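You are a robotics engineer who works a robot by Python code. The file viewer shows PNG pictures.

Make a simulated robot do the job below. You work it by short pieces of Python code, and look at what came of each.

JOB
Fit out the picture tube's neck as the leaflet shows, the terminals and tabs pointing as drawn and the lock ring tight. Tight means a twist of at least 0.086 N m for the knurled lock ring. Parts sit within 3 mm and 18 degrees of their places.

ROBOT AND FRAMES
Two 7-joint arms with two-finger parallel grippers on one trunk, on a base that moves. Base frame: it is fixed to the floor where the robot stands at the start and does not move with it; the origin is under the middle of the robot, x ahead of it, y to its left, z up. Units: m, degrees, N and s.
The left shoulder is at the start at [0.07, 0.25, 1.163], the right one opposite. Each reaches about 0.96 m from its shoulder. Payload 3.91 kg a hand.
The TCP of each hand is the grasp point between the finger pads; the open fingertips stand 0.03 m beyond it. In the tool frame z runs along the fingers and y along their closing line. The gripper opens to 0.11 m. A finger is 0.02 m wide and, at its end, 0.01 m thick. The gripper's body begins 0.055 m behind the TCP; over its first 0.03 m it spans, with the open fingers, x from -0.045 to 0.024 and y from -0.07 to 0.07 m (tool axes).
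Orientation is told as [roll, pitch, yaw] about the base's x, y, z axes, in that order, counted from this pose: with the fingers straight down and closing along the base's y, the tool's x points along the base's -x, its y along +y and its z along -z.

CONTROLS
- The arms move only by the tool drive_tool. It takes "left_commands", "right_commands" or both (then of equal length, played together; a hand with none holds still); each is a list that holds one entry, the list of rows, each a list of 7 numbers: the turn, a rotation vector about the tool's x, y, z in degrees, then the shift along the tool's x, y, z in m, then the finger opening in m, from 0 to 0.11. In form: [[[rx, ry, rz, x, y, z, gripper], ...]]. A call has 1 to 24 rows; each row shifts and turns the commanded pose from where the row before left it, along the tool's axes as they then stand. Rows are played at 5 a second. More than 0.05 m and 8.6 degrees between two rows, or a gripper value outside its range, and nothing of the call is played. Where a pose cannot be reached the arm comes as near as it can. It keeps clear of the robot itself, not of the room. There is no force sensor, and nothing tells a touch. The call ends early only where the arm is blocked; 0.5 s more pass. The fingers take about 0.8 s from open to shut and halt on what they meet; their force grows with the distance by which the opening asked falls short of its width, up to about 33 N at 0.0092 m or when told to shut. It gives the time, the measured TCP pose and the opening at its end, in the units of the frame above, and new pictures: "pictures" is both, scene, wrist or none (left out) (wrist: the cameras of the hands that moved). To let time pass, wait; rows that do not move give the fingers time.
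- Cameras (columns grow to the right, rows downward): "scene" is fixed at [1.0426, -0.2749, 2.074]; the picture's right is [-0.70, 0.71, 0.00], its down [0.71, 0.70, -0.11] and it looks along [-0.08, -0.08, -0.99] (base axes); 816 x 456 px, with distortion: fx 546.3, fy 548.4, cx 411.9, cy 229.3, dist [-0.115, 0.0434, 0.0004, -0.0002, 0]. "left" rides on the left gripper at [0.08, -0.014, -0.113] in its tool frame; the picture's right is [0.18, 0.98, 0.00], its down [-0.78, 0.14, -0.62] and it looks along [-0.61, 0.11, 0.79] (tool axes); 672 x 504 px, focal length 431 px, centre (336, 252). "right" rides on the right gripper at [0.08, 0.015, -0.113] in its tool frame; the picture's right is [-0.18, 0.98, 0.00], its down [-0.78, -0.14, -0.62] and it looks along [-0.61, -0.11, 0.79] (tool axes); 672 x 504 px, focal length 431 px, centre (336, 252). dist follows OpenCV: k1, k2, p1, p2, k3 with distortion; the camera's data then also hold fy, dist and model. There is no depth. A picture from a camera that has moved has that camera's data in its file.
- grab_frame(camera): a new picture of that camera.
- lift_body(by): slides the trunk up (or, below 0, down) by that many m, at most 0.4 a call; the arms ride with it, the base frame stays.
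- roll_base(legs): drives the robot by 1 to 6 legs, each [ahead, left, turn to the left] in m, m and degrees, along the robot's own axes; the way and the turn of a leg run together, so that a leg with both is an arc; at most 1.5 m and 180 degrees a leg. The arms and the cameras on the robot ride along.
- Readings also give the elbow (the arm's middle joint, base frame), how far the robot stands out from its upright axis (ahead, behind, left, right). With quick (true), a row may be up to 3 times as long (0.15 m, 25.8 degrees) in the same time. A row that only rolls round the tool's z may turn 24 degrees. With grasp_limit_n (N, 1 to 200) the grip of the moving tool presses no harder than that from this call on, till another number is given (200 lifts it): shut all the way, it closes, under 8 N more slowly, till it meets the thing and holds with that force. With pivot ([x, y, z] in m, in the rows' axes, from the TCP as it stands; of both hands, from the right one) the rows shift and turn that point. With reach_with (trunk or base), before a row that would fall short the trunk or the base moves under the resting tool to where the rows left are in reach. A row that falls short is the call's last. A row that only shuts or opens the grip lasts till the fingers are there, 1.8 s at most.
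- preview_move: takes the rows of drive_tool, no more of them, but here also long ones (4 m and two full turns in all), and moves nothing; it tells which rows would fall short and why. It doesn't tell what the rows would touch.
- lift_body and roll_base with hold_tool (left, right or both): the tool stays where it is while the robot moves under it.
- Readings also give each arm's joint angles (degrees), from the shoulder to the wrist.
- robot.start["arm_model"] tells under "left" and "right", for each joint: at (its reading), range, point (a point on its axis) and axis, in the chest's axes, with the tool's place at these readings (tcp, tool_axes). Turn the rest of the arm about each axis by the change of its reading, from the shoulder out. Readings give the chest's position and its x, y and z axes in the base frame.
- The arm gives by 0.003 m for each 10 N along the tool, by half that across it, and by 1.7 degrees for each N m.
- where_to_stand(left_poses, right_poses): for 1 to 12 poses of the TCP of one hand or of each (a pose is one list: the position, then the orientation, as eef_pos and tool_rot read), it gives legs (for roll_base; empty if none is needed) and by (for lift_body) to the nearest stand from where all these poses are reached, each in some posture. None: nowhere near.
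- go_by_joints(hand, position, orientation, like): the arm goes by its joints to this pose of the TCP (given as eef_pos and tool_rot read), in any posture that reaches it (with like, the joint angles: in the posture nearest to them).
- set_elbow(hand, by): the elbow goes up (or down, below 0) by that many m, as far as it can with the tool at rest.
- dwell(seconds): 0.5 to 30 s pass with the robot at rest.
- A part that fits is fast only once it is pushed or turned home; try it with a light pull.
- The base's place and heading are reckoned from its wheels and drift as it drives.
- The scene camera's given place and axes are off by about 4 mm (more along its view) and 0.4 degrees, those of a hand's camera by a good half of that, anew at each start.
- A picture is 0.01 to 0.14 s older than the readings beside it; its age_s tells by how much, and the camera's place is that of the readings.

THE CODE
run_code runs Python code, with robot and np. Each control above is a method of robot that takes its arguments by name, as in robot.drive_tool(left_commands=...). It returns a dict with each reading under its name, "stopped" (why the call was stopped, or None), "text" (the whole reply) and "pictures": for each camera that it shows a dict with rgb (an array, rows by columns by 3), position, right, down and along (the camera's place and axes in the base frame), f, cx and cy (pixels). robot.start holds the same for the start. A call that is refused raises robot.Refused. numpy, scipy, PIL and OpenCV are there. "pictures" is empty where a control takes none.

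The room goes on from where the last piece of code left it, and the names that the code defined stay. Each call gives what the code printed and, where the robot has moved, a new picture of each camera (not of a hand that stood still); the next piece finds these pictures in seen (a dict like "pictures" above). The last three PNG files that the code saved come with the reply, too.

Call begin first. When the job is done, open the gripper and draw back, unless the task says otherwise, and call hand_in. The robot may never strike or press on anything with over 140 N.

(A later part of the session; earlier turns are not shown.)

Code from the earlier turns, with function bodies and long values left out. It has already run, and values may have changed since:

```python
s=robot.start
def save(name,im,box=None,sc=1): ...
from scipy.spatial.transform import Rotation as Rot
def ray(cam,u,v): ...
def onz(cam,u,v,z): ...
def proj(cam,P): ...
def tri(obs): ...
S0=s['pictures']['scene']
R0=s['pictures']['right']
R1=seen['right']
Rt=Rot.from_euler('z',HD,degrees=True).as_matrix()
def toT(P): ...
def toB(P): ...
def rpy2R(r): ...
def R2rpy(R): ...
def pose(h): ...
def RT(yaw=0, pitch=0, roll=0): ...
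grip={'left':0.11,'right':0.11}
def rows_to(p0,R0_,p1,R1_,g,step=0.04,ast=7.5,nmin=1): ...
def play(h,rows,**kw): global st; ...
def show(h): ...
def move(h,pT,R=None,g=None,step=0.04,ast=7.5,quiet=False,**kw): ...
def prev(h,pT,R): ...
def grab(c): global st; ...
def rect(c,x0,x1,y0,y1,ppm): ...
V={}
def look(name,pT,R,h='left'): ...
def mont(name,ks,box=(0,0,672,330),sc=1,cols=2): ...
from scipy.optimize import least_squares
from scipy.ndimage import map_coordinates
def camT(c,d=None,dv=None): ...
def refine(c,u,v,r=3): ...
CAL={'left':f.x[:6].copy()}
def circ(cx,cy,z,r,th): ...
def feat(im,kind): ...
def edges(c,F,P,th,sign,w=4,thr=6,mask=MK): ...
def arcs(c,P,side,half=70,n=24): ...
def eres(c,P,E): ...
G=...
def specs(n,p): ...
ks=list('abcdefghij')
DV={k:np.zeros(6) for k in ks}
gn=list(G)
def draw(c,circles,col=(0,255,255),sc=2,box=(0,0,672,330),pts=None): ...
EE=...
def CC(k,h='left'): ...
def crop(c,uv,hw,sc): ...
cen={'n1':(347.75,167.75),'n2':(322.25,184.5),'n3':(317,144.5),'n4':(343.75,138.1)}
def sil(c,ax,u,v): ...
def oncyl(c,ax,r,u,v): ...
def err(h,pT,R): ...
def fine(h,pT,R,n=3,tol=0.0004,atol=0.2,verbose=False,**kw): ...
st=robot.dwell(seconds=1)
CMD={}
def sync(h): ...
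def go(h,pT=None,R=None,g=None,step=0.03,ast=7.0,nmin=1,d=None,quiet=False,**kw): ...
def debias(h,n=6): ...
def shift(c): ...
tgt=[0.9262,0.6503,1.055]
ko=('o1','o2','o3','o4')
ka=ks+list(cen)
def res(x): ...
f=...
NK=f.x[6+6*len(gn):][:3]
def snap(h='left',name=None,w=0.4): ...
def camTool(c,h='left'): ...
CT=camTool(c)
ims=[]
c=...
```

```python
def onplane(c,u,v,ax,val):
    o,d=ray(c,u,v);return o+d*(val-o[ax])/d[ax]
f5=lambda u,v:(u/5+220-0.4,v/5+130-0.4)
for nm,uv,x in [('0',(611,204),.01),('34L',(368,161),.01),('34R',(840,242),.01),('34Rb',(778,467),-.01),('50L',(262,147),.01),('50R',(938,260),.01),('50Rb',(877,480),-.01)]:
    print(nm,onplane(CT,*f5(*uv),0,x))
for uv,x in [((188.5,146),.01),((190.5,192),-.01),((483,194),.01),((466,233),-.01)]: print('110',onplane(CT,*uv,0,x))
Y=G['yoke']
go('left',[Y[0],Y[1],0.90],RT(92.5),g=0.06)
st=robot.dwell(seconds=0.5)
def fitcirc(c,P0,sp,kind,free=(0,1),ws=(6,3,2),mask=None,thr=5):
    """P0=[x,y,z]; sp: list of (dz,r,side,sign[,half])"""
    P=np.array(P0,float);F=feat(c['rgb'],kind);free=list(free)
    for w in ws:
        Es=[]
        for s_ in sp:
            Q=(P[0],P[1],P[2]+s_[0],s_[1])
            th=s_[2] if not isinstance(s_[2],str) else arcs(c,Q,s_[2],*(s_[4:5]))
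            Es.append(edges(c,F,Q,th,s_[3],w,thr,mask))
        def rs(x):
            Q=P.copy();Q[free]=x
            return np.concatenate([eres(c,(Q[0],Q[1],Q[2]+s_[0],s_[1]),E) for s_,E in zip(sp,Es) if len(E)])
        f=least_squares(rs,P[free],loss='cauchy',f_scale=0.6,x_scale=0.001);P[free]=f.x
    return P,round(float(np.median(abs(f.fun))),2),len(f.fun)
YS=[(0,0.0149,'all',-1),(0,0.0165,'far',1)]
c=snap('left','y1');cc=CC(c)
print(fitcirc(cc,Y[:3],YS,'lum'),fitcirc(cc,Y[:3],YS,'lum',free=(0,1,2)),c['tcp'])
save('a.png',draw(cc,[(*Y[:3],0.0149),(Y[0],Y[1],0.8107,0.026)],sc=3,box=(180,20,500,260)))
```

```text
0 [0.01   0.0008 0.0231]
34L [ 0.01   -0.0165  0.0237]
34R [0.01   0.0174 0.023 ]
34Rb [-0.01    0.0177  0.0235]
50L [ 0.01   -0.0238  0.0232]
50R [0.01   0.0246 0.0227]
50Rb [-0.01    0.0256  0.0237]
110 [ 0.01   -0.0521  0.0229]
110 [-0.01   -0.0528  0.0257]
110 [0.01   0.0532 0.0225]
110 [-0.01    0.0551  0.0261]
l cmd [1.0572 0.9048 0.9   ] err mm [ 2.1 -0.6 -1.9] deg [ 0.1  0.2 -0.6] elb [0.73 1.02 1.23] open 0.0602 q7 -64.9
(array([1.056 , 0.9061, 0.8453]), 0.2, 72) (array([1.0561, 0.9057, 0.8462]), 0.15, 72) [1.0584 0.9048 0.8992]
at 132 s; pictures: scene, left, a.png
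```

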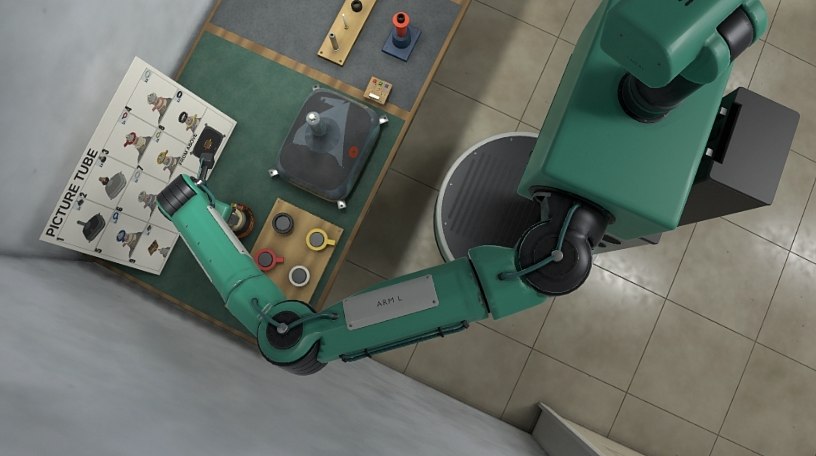

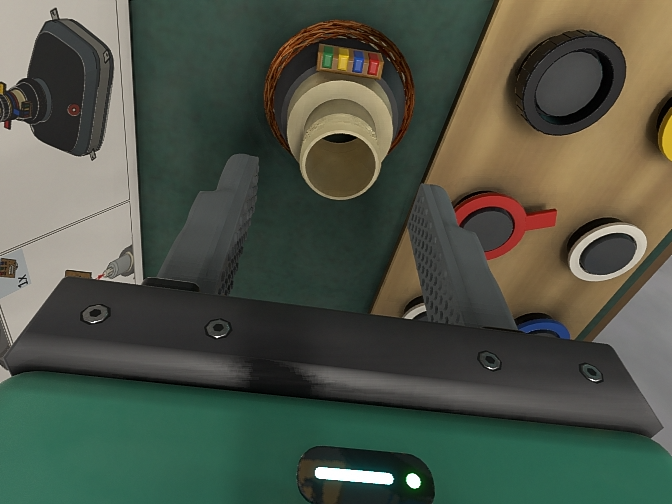

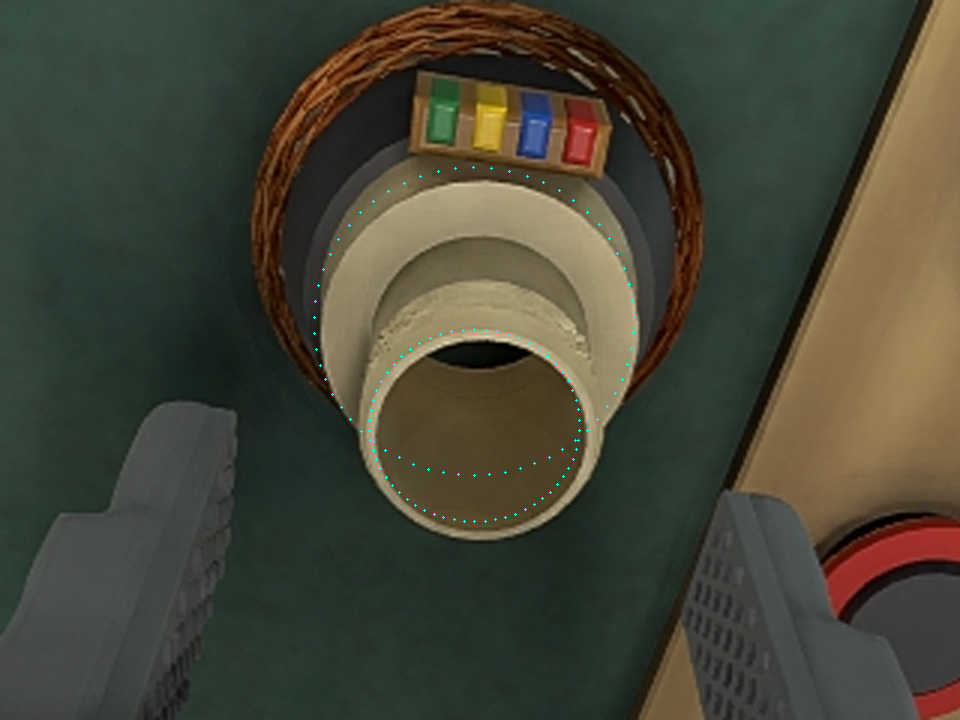

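```python
r=robot.grab_frame(camera='left');print(r.keys());print(r['text'])
for h in('left','right'):
    c=s['pictures'][h];R=rpy2R(s[h+'_tool_rot']);print(h,R.T@(c['position']-np.array(s[h+'_eef_pos'])),R.T@c['right'],R.T@c['down'],R.T@c['along'])
A=[]
for i in range(4):
    go('left',d=[0,0,0.001*(-1)**i],pictures='wrist',quiet=True)
    c=st['pictures']['left'];p,R=pose('left');print(R.T@(c['position']-p),R.T@c['right'],R.T@c['down'],R.T@c['along'])
    r=robot.grab_frame(camera='left');print('   ',r['pictures']['left']['position']-c['position'])
```

```text
dict_keys(['stopped', 'text', 'taken', 'pictures'])
taken
left [ 0.0809 -0.0148 -0.1128] [0.18   0.9837 0.0007] [-0.7765  0.1425 -0.6139] [-0.604   0.1098  0.7894]
right [ 0.0827  0.0157 -0.1149] [-0.177   0.9842  0.0009] [-0.7746 -0.1387 -0.6171] [-0.6071 -0.11    0.787 ]
[ 0.0813 -0.0154 -0.1123] [0.1796 0.9838 0.0013] [-0.7763  0.1427 -0.6141] [-0.6043  0.1093  0.7892]
    [0. 0. 0.]
[ 0.0813 -0.0154 -0.1123] [0.1796 0.9838 0.0012] [-0.7764  0.1425 -0.6141] [-0.6043  0.1093  0.7892]
    [0. 0. 0.]
[ 0.0813 -0.0154 -0.1123] [0.1796 0.9838 0.0012] [-0.7764  0.1425 -0.6141] [-0.6043  0.1093  0.7892]
    [0. 0. 0.]
[ 0.0813 -0.0154 -0.1124] [0.1795 0.9837 0.0012] [-0.7764  0.1425 -0.6141] [-0.6042  0.1093  0.7893]
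    [0. 0. 0.]
at 133 s; pictures: scene
```

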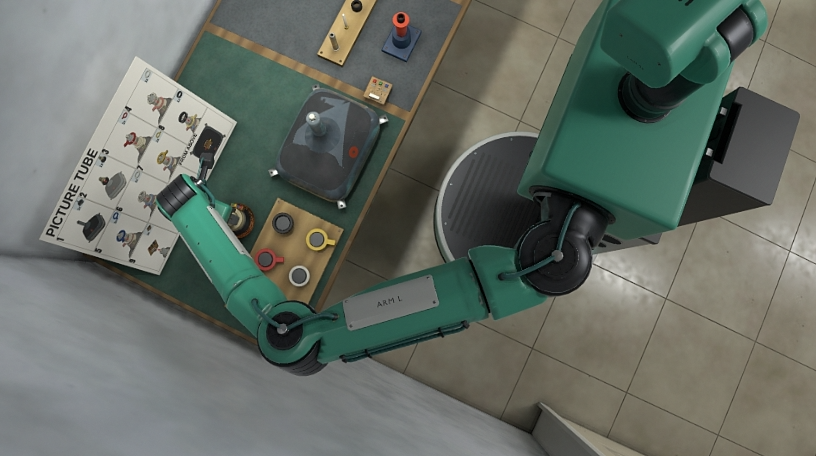

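```python
def orth(M):
    U,_,W=np.linalg.svd(M);return U@W
MN={'left':(np.array([0.0802,-0.0147,-0.1128]),orth(np.array([[0.1798,0.9837,0.0009],[-0.7764,0.1425,-0.614],[-0.6042,0.1095,0.7893]]).T)),
    'right':(np.array([0.0802,0.0147,-0.1128]),orth(np.array([[-0.177,0.9842,0.0009],[-0.7746,-0.1387,-0.6171],[-0.6071,-0.11,0.787]]).T))}
CAL['right']=np.zeros(6)
def ctool(h,rgb=None):
    p,M=MN[h];p=p+M@CAL[h][:3];M=M@Rot.from_rotvec(CAL[h][3:]).as_matrix()
    return dict(position=p,right=M[:,0],down=M[:,1],along=M[:,2],f=431.,cx=336.,cy=252.,rgb=rgb)
def snap(h='left',name=None,wc=0.33):
    """gives (camera in table frame); .tool is the camera in the tool frame"""
    global st
    st=robot.dwell(seconds=0.5)
    c=robot.grab_frame(camera=h)['pictures'][h]
    p,R=pose(h);Rc=orth(np.array([c['right'],c['down'],c['along']]).T)@MN[h][1].T
    R=Rt.T@orth(R+Rc);p2=toT(c['position'])-R@MN[h][0]
    pm=(toT(p)+p2)/2;dp=CMD[h][0]-pm
    if np.linalg.norm(dp)<0.003: pm=pm+wc*dp
    t=ctool(h,c['rgb'])
    o=dict(t);o.update(position=pm+R@t['position'],right=R@t['right'],down=R@t['down'],along=R@t['along'],tcp=pm,R=R,tool=t)
    if name: W[name]=o
    return o
W={}
CT=ctool('left');print(CT)
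for nm,uv,x in [('0',(611,204),.01),('34L',(368,161),.01),('34R',(840,242),.01),('34Rb',(778,467),-.01),('50L',(262,147),.01),('50R',(938,260),.01),('50Rb',(877,480),-.01)]:
    print(nm,onplane(CT,*f5(*uv),2,0.03))
c=snap()
P,q,n=fitcirc(c,Y[:3],YS,'lum');print(P,q,n,'rel',P-c['tcp'],c['tcp'])
go('left',d=[*(P-c['tcp'])[:2],0])
go('left',d=[0,0,-0.03])
c=snap()
P,q,n=fitcirc(c,Y[:3],YS,'lum');print(P,q,n,'rel',P-c['tcp'],c['tcp'])
P,q,n=fitcirc(c,Y[:3],YS,'lum',free=(0,1,2));print(P,q,n,'rel',P-c['tcp'],c['tcp'])
```

```text
{'position': array([ 0.0827, -0.0145, -0.1137]), 'right': array([0.1747, 0.9846, 0.0037]), 'down': array([-0.7759,  0.14  , -0.6151]), 'along': array([-0.6061,  0.1046,  0.7885]), 'f': 431.0, 'cx': 336.0, 'cy': 252.0, 'rgb': None}
0 [ 0.0101 -0.      0.03  ]
34L [ 0.0104 -0.018   0.03  ]
34R [0.0101 0.0174 0.03  ]
34Rb [-0.0104  0.0175  0.03  ]
50L [ 0.0102 -0.0257  0.03  ]
50R [0.0099 0.025  0.03  ]
50Rb [-0.0103  0.0256  0.03  ]
[1.0576 0.9044 0.8453] 0.19 72 rel [-0.0009 -0.0002 -0.0547] [1.0585 0.9045 0.9   ]
l cmd [1.0563 0.9046 0.9   ] err mm [2.5 0.2 0.2] deg [ 0.2  0.2 -0.6] elb [0.73 1.02 1.23] open 0.0602 q7 -64.7
l cmd [1.0563 0.9046 0.87  ] err mm [0.7 1.5 1.1] deg [ 0.2  0.2 -0.6] elb [0.74 1.02 1.22] open 0.0602 q7 -65.5
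[1.057  0.9048 0.8453] 0.23 72 rel [-0.0003 -0.0004 -0.0252] [1.0573 0.9053 0.8705]
[1.0569 0.9053 0.8445] 0.21 72 rel [-0.0004  0.0001 -0.026 ] [1.0573 0.9053 0.8705]
at 135 s; pictures: scene, left
```

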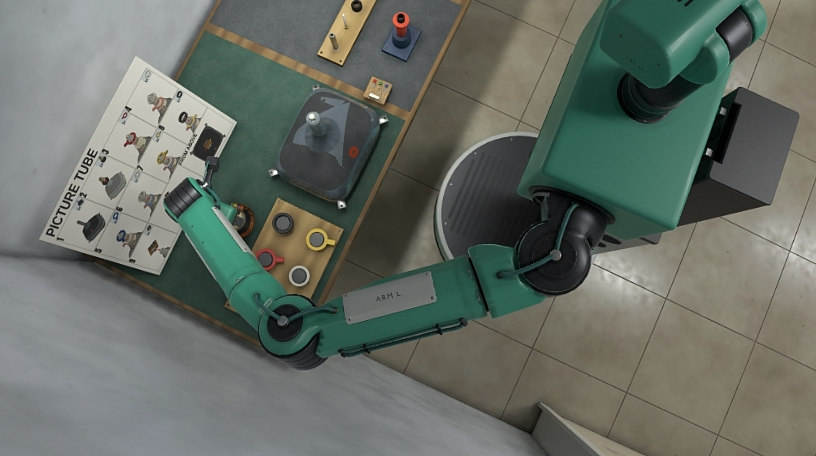

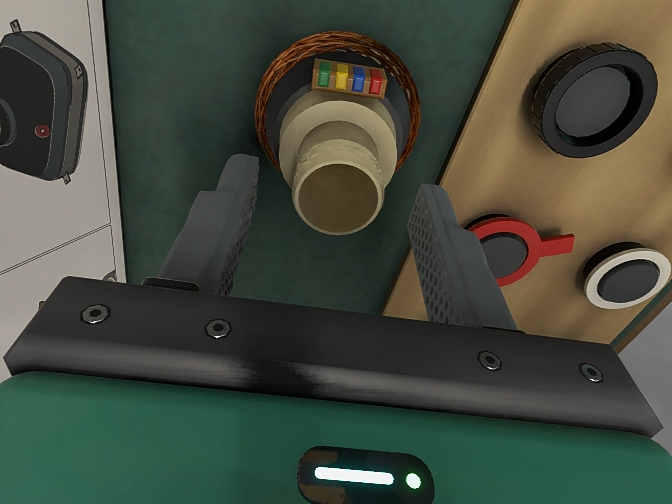

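```python
def level(h):
    """take the standing orientation error out of the command"""
    e,a=err(h,*CMD[h]); R=CMD[h][1]
    CMD[h][1]=pose(h)[1]; go(h,R=R,quiet=True)
level('left')
go('left',d=[-0.0003,0,-0.016],step=0.008)
c=snap();P,q,n=fitcirc(c,Y[:3],YS,'lum');print(P,q,n,'rel',P-c['tcp'],c['tcp'])
go('left',g=0.0,grasp_limit_n=200)
c=snap();P,q,n=fitcirc(c,Y[:3],YS,'lum');print(P,q,n,'rel',P-c['tcp'],c['tcp'])
def fitT(c,P0,sp,kind,**kw):
    # in the tool frame with z flipped up, so the circle tools apply
    t=dict(c['tool']);F=np.diag([1,-1,-1.])
    for k in('position','right','down','along'): t[k]=F@t[k]
    return fitcirc(t,P0,sp,kind,**kw),t
(Pt,q,n),t=fitT(c,[0,0,-0.009],YS,'lum',free=(0,1,2));print('in hand',Pt,q,n)
go('left',d=[0,0,0.03],step=0.01)
c=snap('left','yh')
(Pt,q,n),t=fitT(c,[0,0,-0.009],YS,'lum',free=(0,1,2));print('in hand',Pt,q,n)
save('a.png',draw(t,[(*Pt,0.0149),(Pt[0],Pt[1],Pt[2]-0.0345,0.025),(Pt[0],Pt[1],Pt[2]-0.0345,0.017),(Pt[0],Pt[1],Pt[2]-0.078,0.0425)],sc=4,box=(200,20,480,280)))
```

```text
l cmd [1.056  0.9046 0.854 ] err mm [0.2 1.9 0.5] deg [-0.1 -0.2  0.2] elb [0.74 1.01 1.21] open 0.0602 q7 -65.2
[1.0573 0.9048 0.8453] 0.22 68 rel [ 0.0006 -0.0007 -0.0088] [1.0567 0.9055 0.8541]
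l cmd [1.056  0.9046 0.854 ] err mm [0.4 1.3 0.4] deg [-0.   0.1  0.3] elb [0.74 1.01 1.2 ] open 0.0339 q7 -65.3
[1.0571 0.9046 0.8453] 0.35 56 rel [ 0.0004 -0.0007 -0.0087] [1.0568 0.9053 0.854 ]
in hand [ 0.0001  0.0002 -0.0097] 0.15 58
l cmd [1.056  0.9046 0.884 ] err mm [ 1.3 -0.8 -0.6] deg [-0.   0.1  0.3] elb [0.73 1.03 1.22] open 0.0339 q7 -64.1
in hand [ 0.0002  0.0003 -0.0094] 0.24 70
at 141 s; pictures: scene, left, a.png
```

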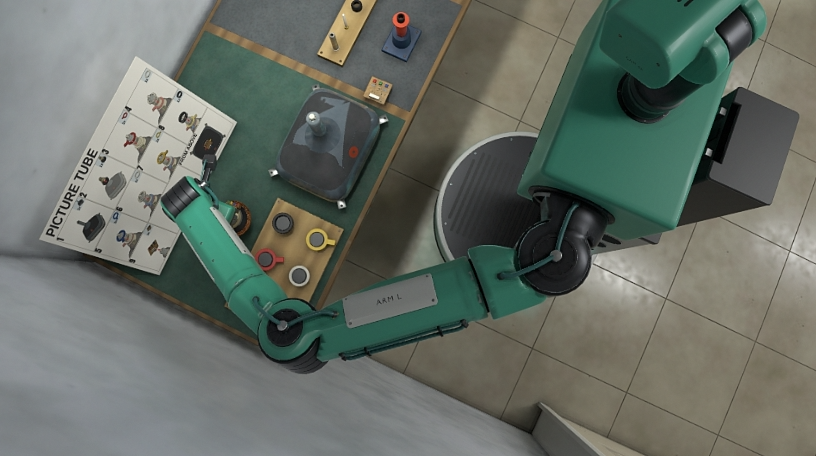

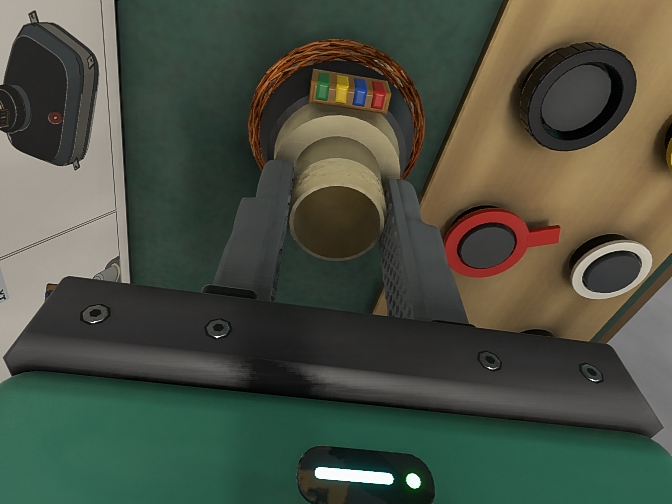

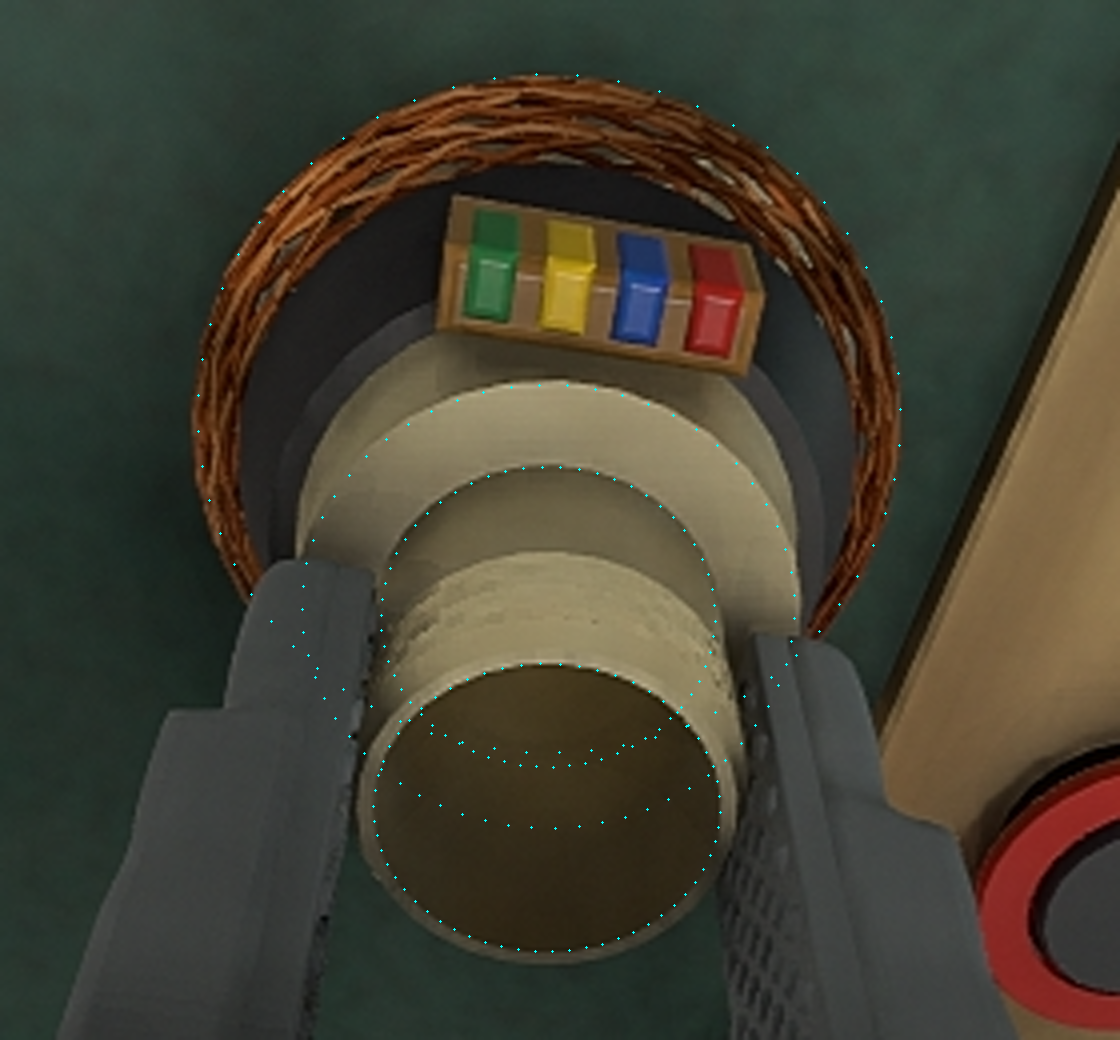

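```python
f4=lambda u,v:(u/4+200-0.375,v/4+20-0.375)
a,b=onz(t,*f4(437,330),-0.044),onz(t,*f4(749,377),-0.044);print(a,b,np.degrees(np.arctan2(*((a+b)/2)[1::-1])),np.degrees(np.arctan2(*(a-b)[1::-1])))
print('orange',tri([(camT(S0),401,18),(camT(R0),0,0)][:1]+[(camT(R1),484,190)]))
go('left',d=[0,0,0.06],quiet=True)
sync('right')
for yaw in (90,60):
    prev('right',[0.92,0.45,1.15],RT(yaw,-45))
show('right')
```

```text
[ 0.028   0.0155 -0.044 ] [ 0.0288 -0.0136 -0.044 ] 1.8600854309653587 91.53633405333196
orange (array([0.8981, 0.3226, 0.8566]), [0.0019, 0.0019])
right hand would fall short: row 5, 6, 7 (row 5: joint 7 at its end (1 is at the shoulder); short by 0.028 m and 7.0 degrees; another posture of the arm reaches the last pose; with reach_with the robot looks for a place from which the rows are in reach)
every row is in reach
right T [0.7356 0.0706 1.2219] rpyT [0.1 0.1 0.4] open 0.1097 elbT [ 0.474 -0.136  1.251] q [38.9, 85.6, -9.3, 126.3, -74.2, 115.7, -138.2]
at 142 s; pictures: scene, left
```

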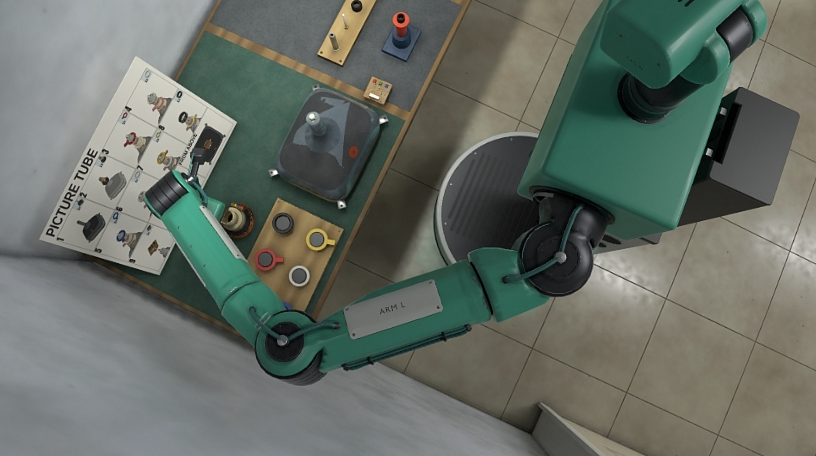

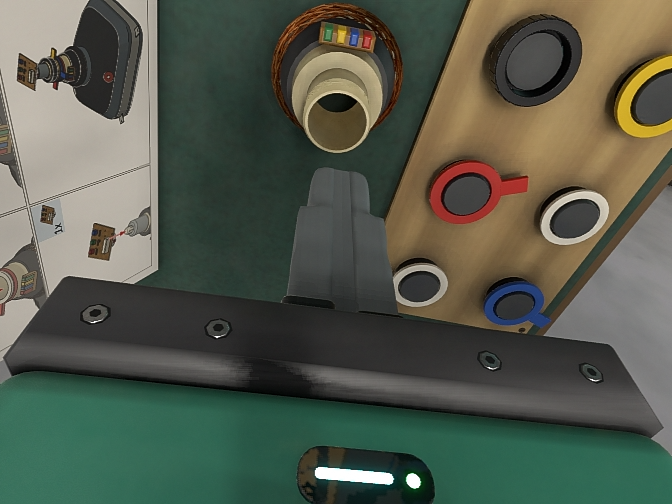

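```python
print(st['text']);print(grip,CMD['left'][0])
c=snap('left','y2')
u=onz(c,337,122,0.8453);print(u)
P,q,n=fitcirc(c,u,YS,'lum',free=(0,1,2));print(P,q,n)
save('a.png',draw(c,[(*P,0.0149),(P[0],P[1],P[2]-0.0345,0.025),(P[0],P[1],P[2]-0.078,0.0425)],sc=4,box=(220,0,460,200)))
print(proj(W['yh'],[[0.9469,0.8646,0.7937],G['red'][:3]]))
```

```text
clock: 142.4
left_eef_pos: [1.2063, -0.6941, 0.9447]
left_tool_rot: [0.0, -0.1, 22.3]
left_opening: 0.0002
left_joint angles: [88.5, 45.2, -107.4, 70.5, -84.7, 72.0, -63.1]
left_elbow: [1.2175, -0.337, 1.2511]
right_eef_pos: [0.3121, -0.6698, 1.2219]
right_tool_rot: [0.1, 0.1, -70.1]
right_opening: 0.1097
right_joint angles: [38.9, 85.6, -9.3, 126.3, -74.2, 115.7, -138.2]
right_elbow: [0.0298, -0.4924, 1.2506]
left joints allow a turn about the tool's z of: [100.0, -230.0]
trunk travel left (down, up): [-0.698, 0.242]
robot x, y, heading: [0.6035, -0.1726, -70.4]
stands out: [0.755, 0.29, 0.597, 0.725]
chest position: [0.6022, -0.174, 1.2621]
chest axes: [[0.3412, -0.94, -0.0031], [0.94, 0.3412, 0.0005], [0.0006, -0.0031, 1.0]]
{'left': 0.0, 'right': 0.11} [1.056  0.9046 0.944 ]
[1.0572 0.904  0.8453]
[1.0573 0.9044 0.8454] 0.09 72
[[582.3281 102.1192]
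 [486.4688 246.4573]]
at 143 s; pictures: scene, a.png
```

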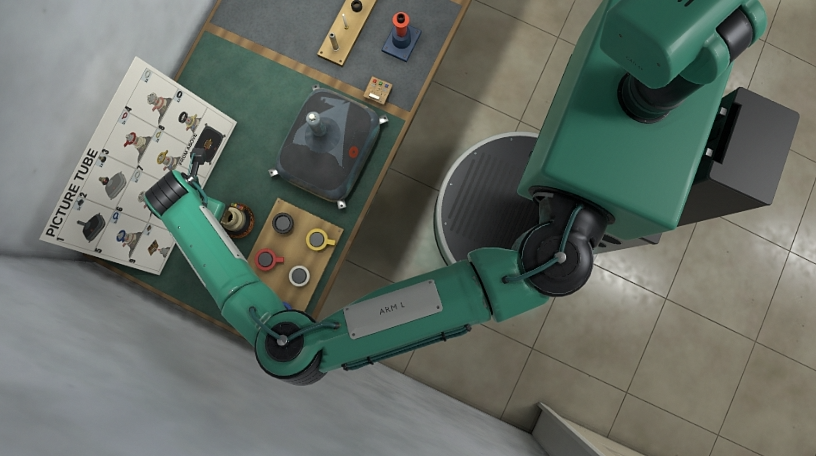

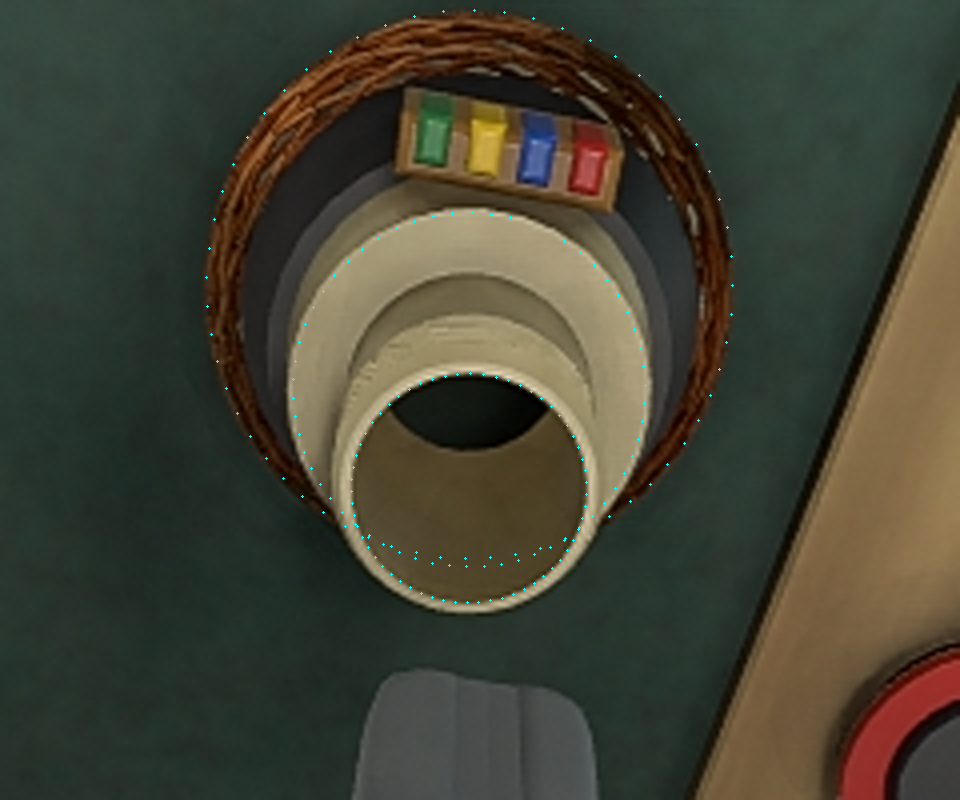

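```python
go('left',g=0.06)
go('left',[1.056,0.9042,0.88],step=0.02)
c=snap();P,q,n=fitcirc(c,P,YS,'lum');print(P,q,n,'rel',P-c['tcp'])
go('left',d=[*(P-c['tcp'])[:2],0],quiet=True)
go('left',d=[0,0,-0.0335],step=0.01)
c=snap();P,q,n=fitcirc(c,P,YS,'lum');print(P,q,n,'rel',P-c['tcp'])
go('left',g=0.0)
go('left',nmin=5)
def yh():
    c=snap();(Pt,q,n),t=fitT(c,[0,0,-0.002],YS,'lum',free=(0,1,2));print('in hand',Pt,q,n,'open',st['left_opening'],'t',st['clock']);return c
yh()
go('left',d=[0,0,0.006],step=0.003);yh()
robot.dwell(seconds=5);yh()
for i in range(2):
    go('left',d=[0,0,0.012]);go('left',d=[0,0,-0.012]);yh()
```

```text
l cmd [1.056  0.9046 0.944 ] err mm [1.5 0.9 1.5] deg [0.1 0.1 0.3] elb [0.72 1.03 1.25] open 0.06 q7 -63.1
l cmd [1.056  0.9042 0.88  ] err mm [ 2.1  0.4 -0.1] deg [0.1 0.2 0.3] elb [0.73 1.02 1.22] open 0.06 q7 -64.5
[1.058  0.9043 0.8454] 0.17 72 rel [ 0.0005 -0.0001 -0.035 ]
l cmd [1.0565 0.9041 0.8465] err mm [0.8 0.2 0.2] deg [0.1 0.2 0.3] elb [0.74 1.01 1.2 ] open 0.06 q7 -65.6
[1.0577 0.9047 0.8454] 0.29 61 rel [ 0.0003  0.0005 -0.0015]
l cmd [1.0565 0.9041 0.8465] err mm [ 0.8  0.6 -0.3] deg [0.1 0.1 0.3] elb [0.74 1.01 1.2 ] open 0.0343 q7 -65.7
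l cmd [1.0565 0.9041 0.8465] err mm [ 1.   0.6 -0.3] deg [0.1 0.1 0.3] elb [0.74 1.01 1.2 ] open 0.0343 q7 -65.7
in hand [-0.001   0.0002 -0.0019] 0.12 48 open 0.0343 t 150.0
l cmd [1.0565 0.9041 0.8525] err mm [ 0.9  1.2 -0.1] deg [0.1 0.  0.3] elb [0.74 1.01 1.2 ] open 0.0343 q7 -65.3
in hand [-0.001   0.0002 -0.0018] 0.12 50 open 0.0343 t 151.6
in hand [-0.001   0.0002 -0.0018] 0.13 50 open 0.0343 t 157.1
l cmd [1.0565 0.9041 0.8645] err mm [ 0.3  0.8 -0.1] deg [0.1 0.  0.3] elb [0.73 1.01 1.21] open 0.0343 q7 -64.8
l cmd [1.0565 0.9041 0.8525] err mm [1.7 0.  1.6] deg [0.1 0.  0.2] elb [0.74 1.01 1.2 ] open 0.0343 q7 -65.3
in hand [-0.001   0.0002 -0.0018] 0.12 49 open 0.0343 t 158.7
l cmd [1.0565 0.9041 0.8645] err mm [2.1 0.2 2.1] deg [0.1 0.  0.3] elb [0.73 1.01 1.21] open 0.0343 q7 -64.9
l cmd [1.0565 0.9041 0.8525] err mm [2.8 0.2 0.1] deg [0.1 0.  0.2] elb [0.74 1.01 1.2 ] open 0.0343 q7 -65.4
in hand [-0.0009  0.0002 -0.0017] 0.15 53 open 0.0343 t 160.4
at 160 s; pictures: scene, left
```

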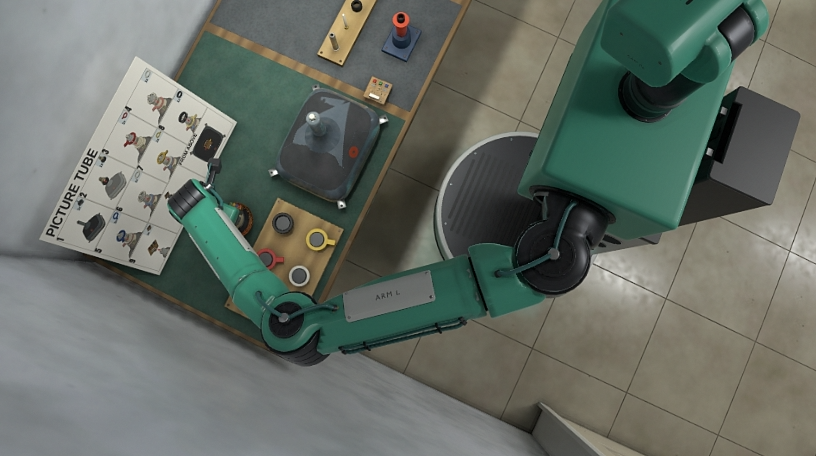

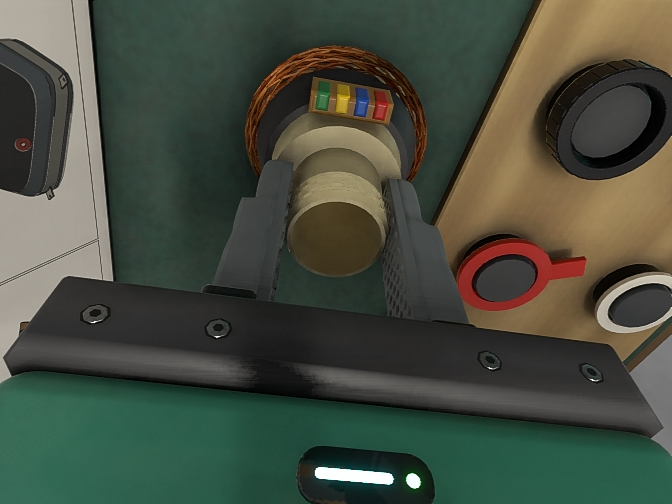

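```python
sync('right')
go('right',[0.82,0.40,1.15],RT(55,-40))
go('right',[0.841,0.503,1.03],RT(60,-45))
show('right')
c=snap('right','r0')
save('a.png',draw(c,[(NK[0],NK[1],NK[2],0.005),(NK[0],NK[1],1.001,0.0145),(NK[0],NK[1],0.918,0.0145)],sc=2))
yh()
for i in range(3):
    go('left',d=[0,0,0.03],step=0.008);yh()
    if st['left_opening']<0.03: break
```

```text
r cmd [0.82 0.4  1.15] err mm [-2.   0.3  0. ] deg [-0.3  0.  -0.1] elb [ 0.68 -0.01  1.1 ] open 0.1097 q7 -157.3
r cmd [0.841 0.503 1.03 ] err mm [-1.7  0.3  2.3] deg [-0.2 -0.1 -0.1] elb [0.68 0.05 1.03] open 0.1097 q7 -162.3
right T [0.8393 0.5033 1.0323] rpyT [ -0.3 -44.9  60.1] open 0.1097 elbT [0.684 0.055 1.027] q [44.4, 33.7, -57.3, 129.0, -132.4, 71.2, -162.3]
in hand [-0.001   0.0002 -0.0018] 0.13 51 open 0.0343 t 167.3
l cmd [1.0565 0.9041 0.8825] err mm [0.2 0.1 0.5] deg [0.  0.  0.3] elb [0.73 1.02 1.22] open 0.0343 q7 -64.0
in hand [-0.0008  0.0002 -0.0015] 0.27 58 open 0.0343 t 169.5
l cmd [1.0565 0.9041 0.9125] err mm [-0.5  0.9 -1.1] deg [0.  0.  0.3] elb [0.73 1.03 1.23] open 0.0343 q7 -63.3
in hand [-0.0009  0.0002 -0.0016] 0.24 61 open 0.0343 t 171.2
l cmd [1.0565 0.9041 0.9425] err mm [1.4 0.9 1.9] deg [0.  0.  0.3] elb [0.72 1.03 1.25] open 0.0343 q7 -62.8
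in hand [-0.0008  0.0002 -0.0015] 0.18 58 open 0.0343 t 173.0
at 173 s; pictures: scene, right, left, a.png
```

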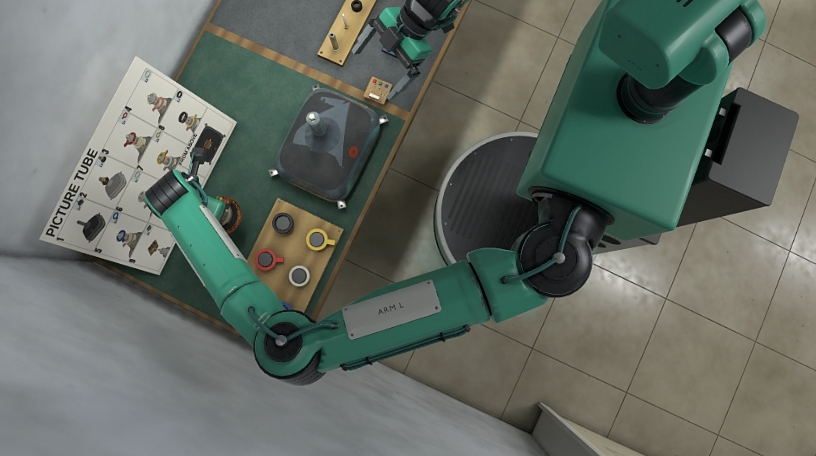

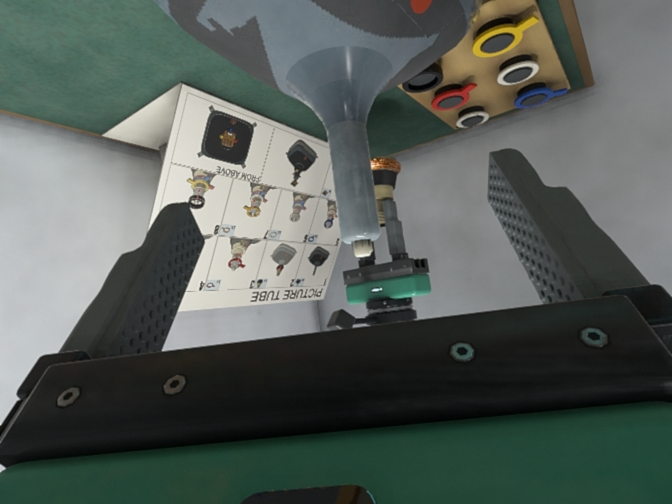

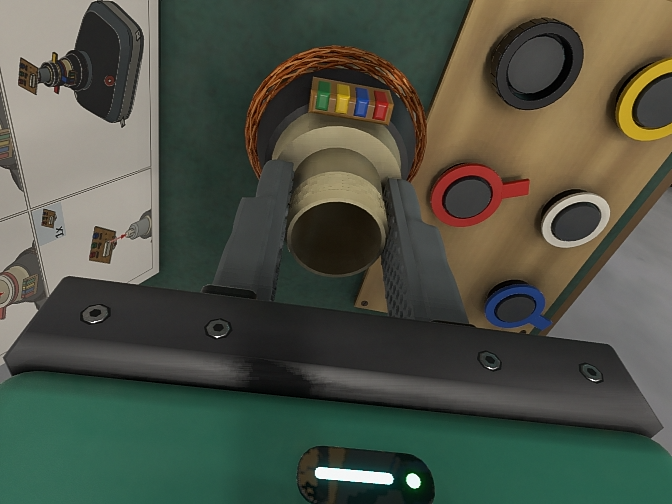

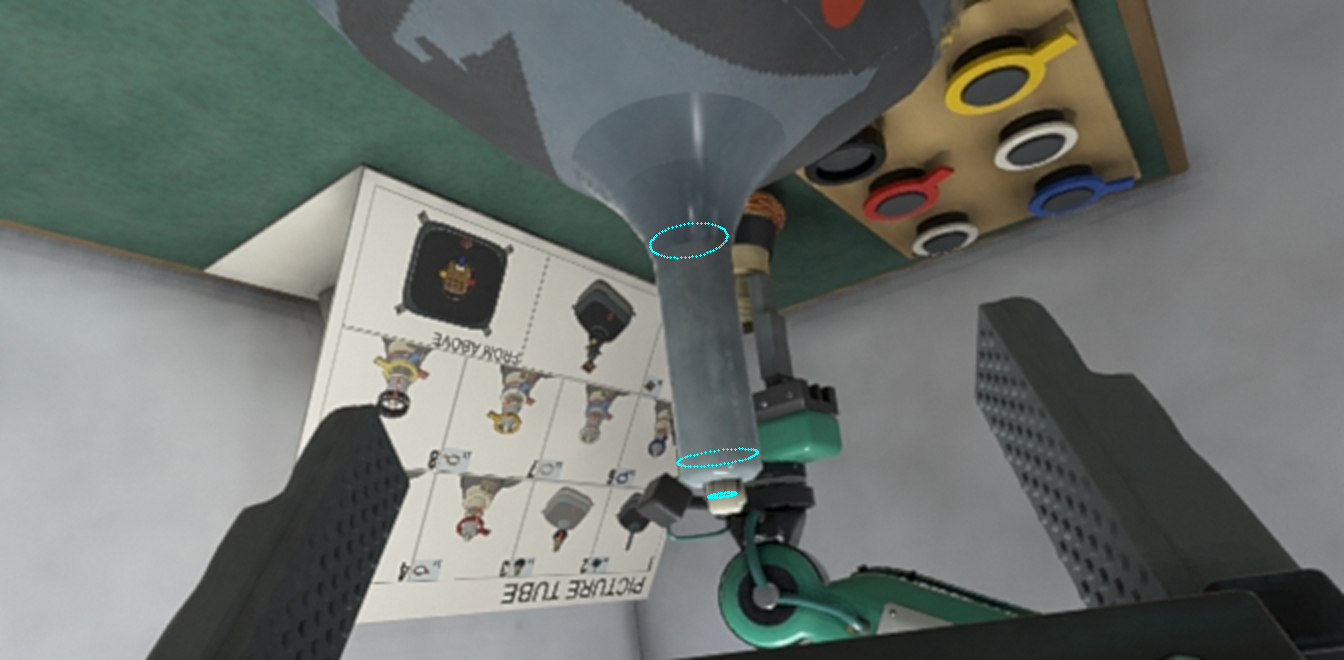

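```python
go('left',[1.04,0.85,1.04],RT(60),step=0.012,ast=4);c=yh()
assert st['left_opening']>0.03
go('left',[1.01,0.78,1.125],RT(20),step=0.012,ast=4);c=yh()
assert st['left_opening']>0.03
go('left',[NK[0],NK[1],1.125],RT(-3.2),step=0.012,ast=4);level('left');c=yh()
print(c['tcp'],err('left',*CMD['left']))
(Pt,q,n),t=fitT(c,[0,0,-0.002],YS,'lum',free=(0,1,2))
save('a.png',draw(t,[(*Pt,0.0149),(Pt[0],Pt[1],Pt[2]-0.0345,0.025),(Pt[0],Pt[1],Pt[2]-0.078,0.0425)],sc=4,box=(200,20,480,280)))
def side(name='b.png',box=(230,60,490,330),sc=4):
    c=snap('right');im=c['rgb'][box[1]:box[3],box[0]:box[2]][::-1,::-1]
    save(name,np.ascontiguousarray(im),None,sc);return c
cr=side()
```

```text
l cmd [1.04 0.85 1.04] err mm [1.3 0.1 0.2] deg [-0.1  0.   0.5] elb [0.72 1.03 1.29] open 0.0343 q7 -86.0
in hand [-0.0009  0.0002 -0.0015] 0.18 54 open 0.0343 t 175.9
l cmd [1.01  0.78  1.125] err mm [0.5 0.7 0.8] deg [-0.2 -0.1  0.4] elb [0.73 1.02 1.33] open 0.0343 q7 -115.6
in hand [0.0018 0.0007 0.0031] 0.3 50 open 0.0343 t 178.8
l cmd [0.9261 0.6501 1.125 ] err mm [ 0.8 -0.3 -0.8] deg [ 0.1 -0.   0.5] elb [0.76 0.98 1.34] open 0.0343 q7 -116.2
in hand [0.0021 0.0009 0.0037] 0.31 44 open 0.0343 t 183.3
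[0.9276 0.6491 1.1248] (array([ 0.0015, -0.0012, -0.0008]), array([-0.0998,  0.0058, -0.3   ]))
at 184 s; pictures: scene, left, a.png, b.png
```

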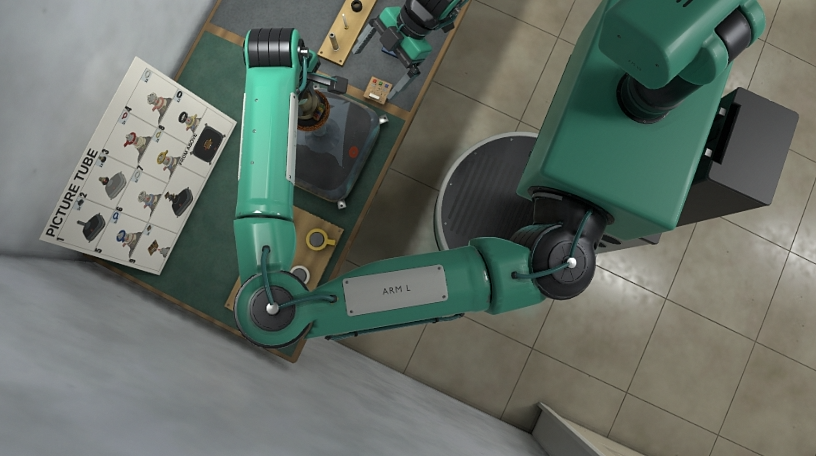

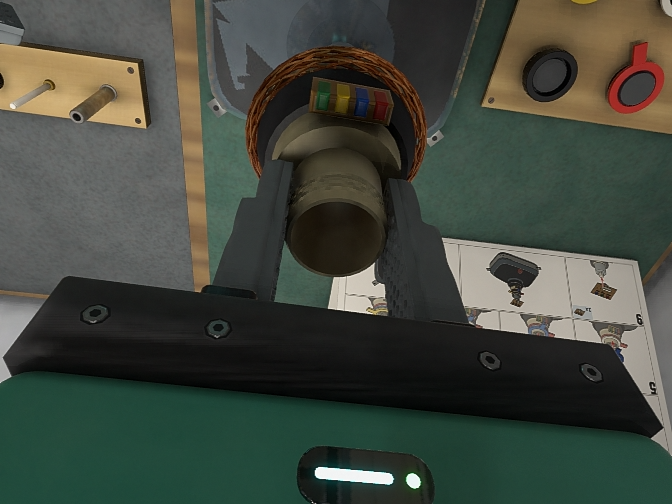

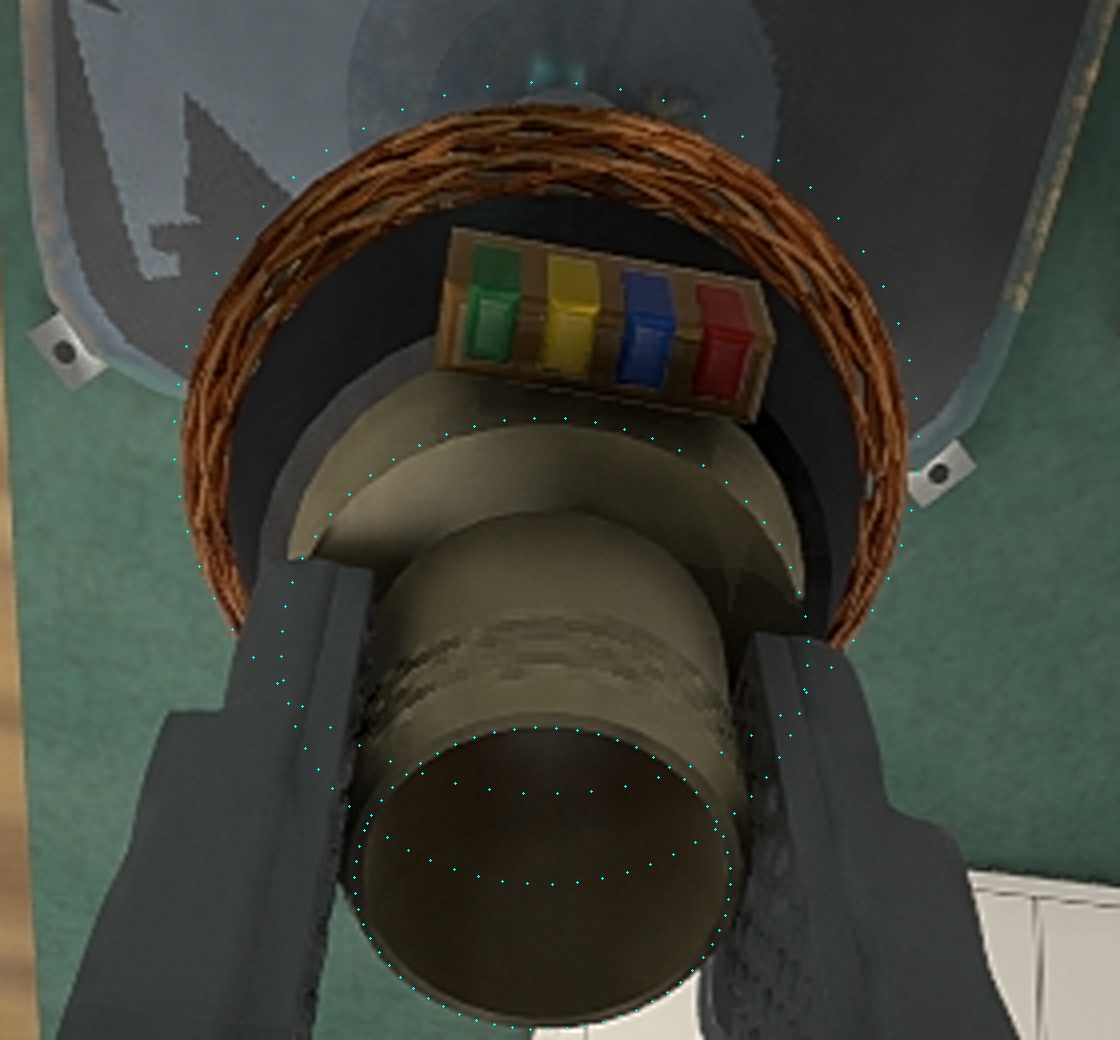

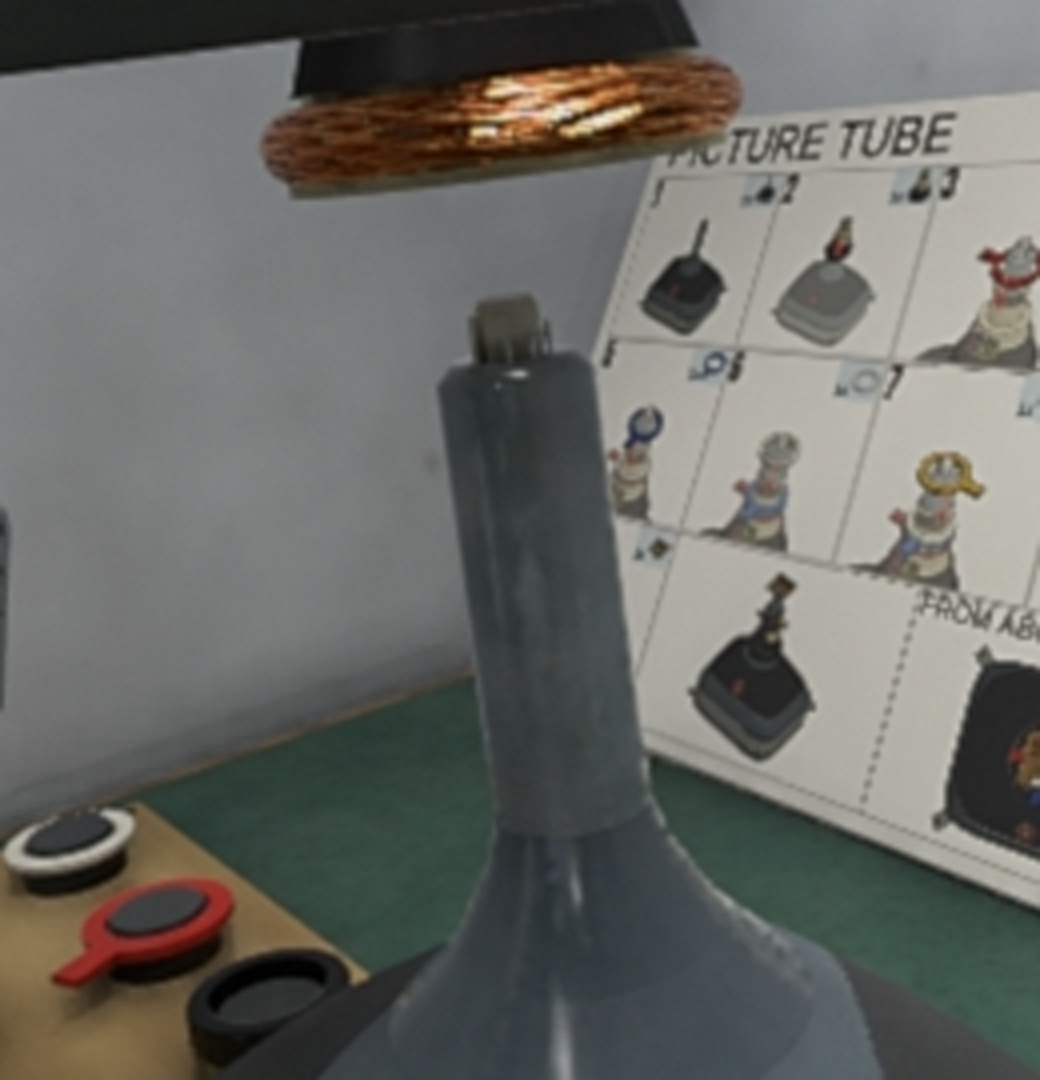

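```python
go('left',d=[-0.0022,0.0009,-0.02],step=0.007)
c=snap();print(c['tcp'])
cr=side()
box=(230,60,490,330)
fs=lambda u,v:(box[2]-1-((u+0.5)/4-0.5),box[3]-1-((v+0.5)/4-0.5))
def silfit(c,ax,r,zs,w=6):
    """lateral offsets (m, + = picture right) and radius of a vertical cylinder at heights zs"""
    o=c['position'];d=np.array(ax[:2])-o[:2];d/=np.linalg.norm(d);l=np.array([-d[1],d[0]]);out=[]
    im=c['rgb'].astype(float)
    for z in zs:
        e=[]
        for sg in(-1,1):
            s_=sg*r+np.linspace(-w,w,121)*0.001;g=0
            for dz in(-0.001,0,0.001):
                uv=proj(c,np.c_[ax[0]+s_*l[0],ax[1]+s_*l[1],np.full(121,z+dz)])
                pr=np.array([map_coordinates(im[...,k],[uv[:,1],uv[:,0]],order=1) for k in range(3)])
                g=g+np.linalg.norm(pr[:,8:]-pr[:,:-8],axis=0)
            j=g.argmax();ww=np.clip(g-0.7*g[j],0,None)*(abs(np.arange(len(g))-j)<10);e.append((ww*s_[4:-4]).sum()/ww.sum())
        out.append([z,(e[0]+e[1])/2*1000,(e[1]-e[0])/2*1000])
    return np.array(out)
print(silfit(cr,NK,0.0145,np.arange(0.935,1.003,0.008)))
print(silfit(cr,NK,0.0425,np.arange(1.026,1.038,0.002)))
```

```text
l cmd [0.9239 0.651  1.105 ] err mm [ 2.4 -1.  -0.6] deg [-0.1  0.1 -0.2] elb [0.76 0.98 1.33] open 0.0343 q7 -116.5
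[0.9254 0.6503 1.1049]
[[ 0.935   1.4513 14.6051]
 [ 0.943   1.6802 14.5741]
 [ 0.951   1.5853 14.5214]
 [ 0.959   1.2036 14.0222]
 [ 0.967   1.2643 14.1235]
 [ 0.975   1.2794 14.196 ]
 [ 0.983  -2.2511 17.7276]
 [ 0.991   1.4501 14.0732]
 [ 0.999   1.3355 14.1869]]
[[ 1.026   0.5599 39.386 ]
 [ 1.028   0.2665 41.7851]
 [ 1.03    0.2309 42.7562]
 [ 1.032   0.0974 42.8285]
 [ 1.034   0.1896 42.3436]
 [ 1.036  -0.4088 40.8317]
 [ 1.038  -2.5422 42.4424]]
at 186 s; pictures: scene, left, b.png
```

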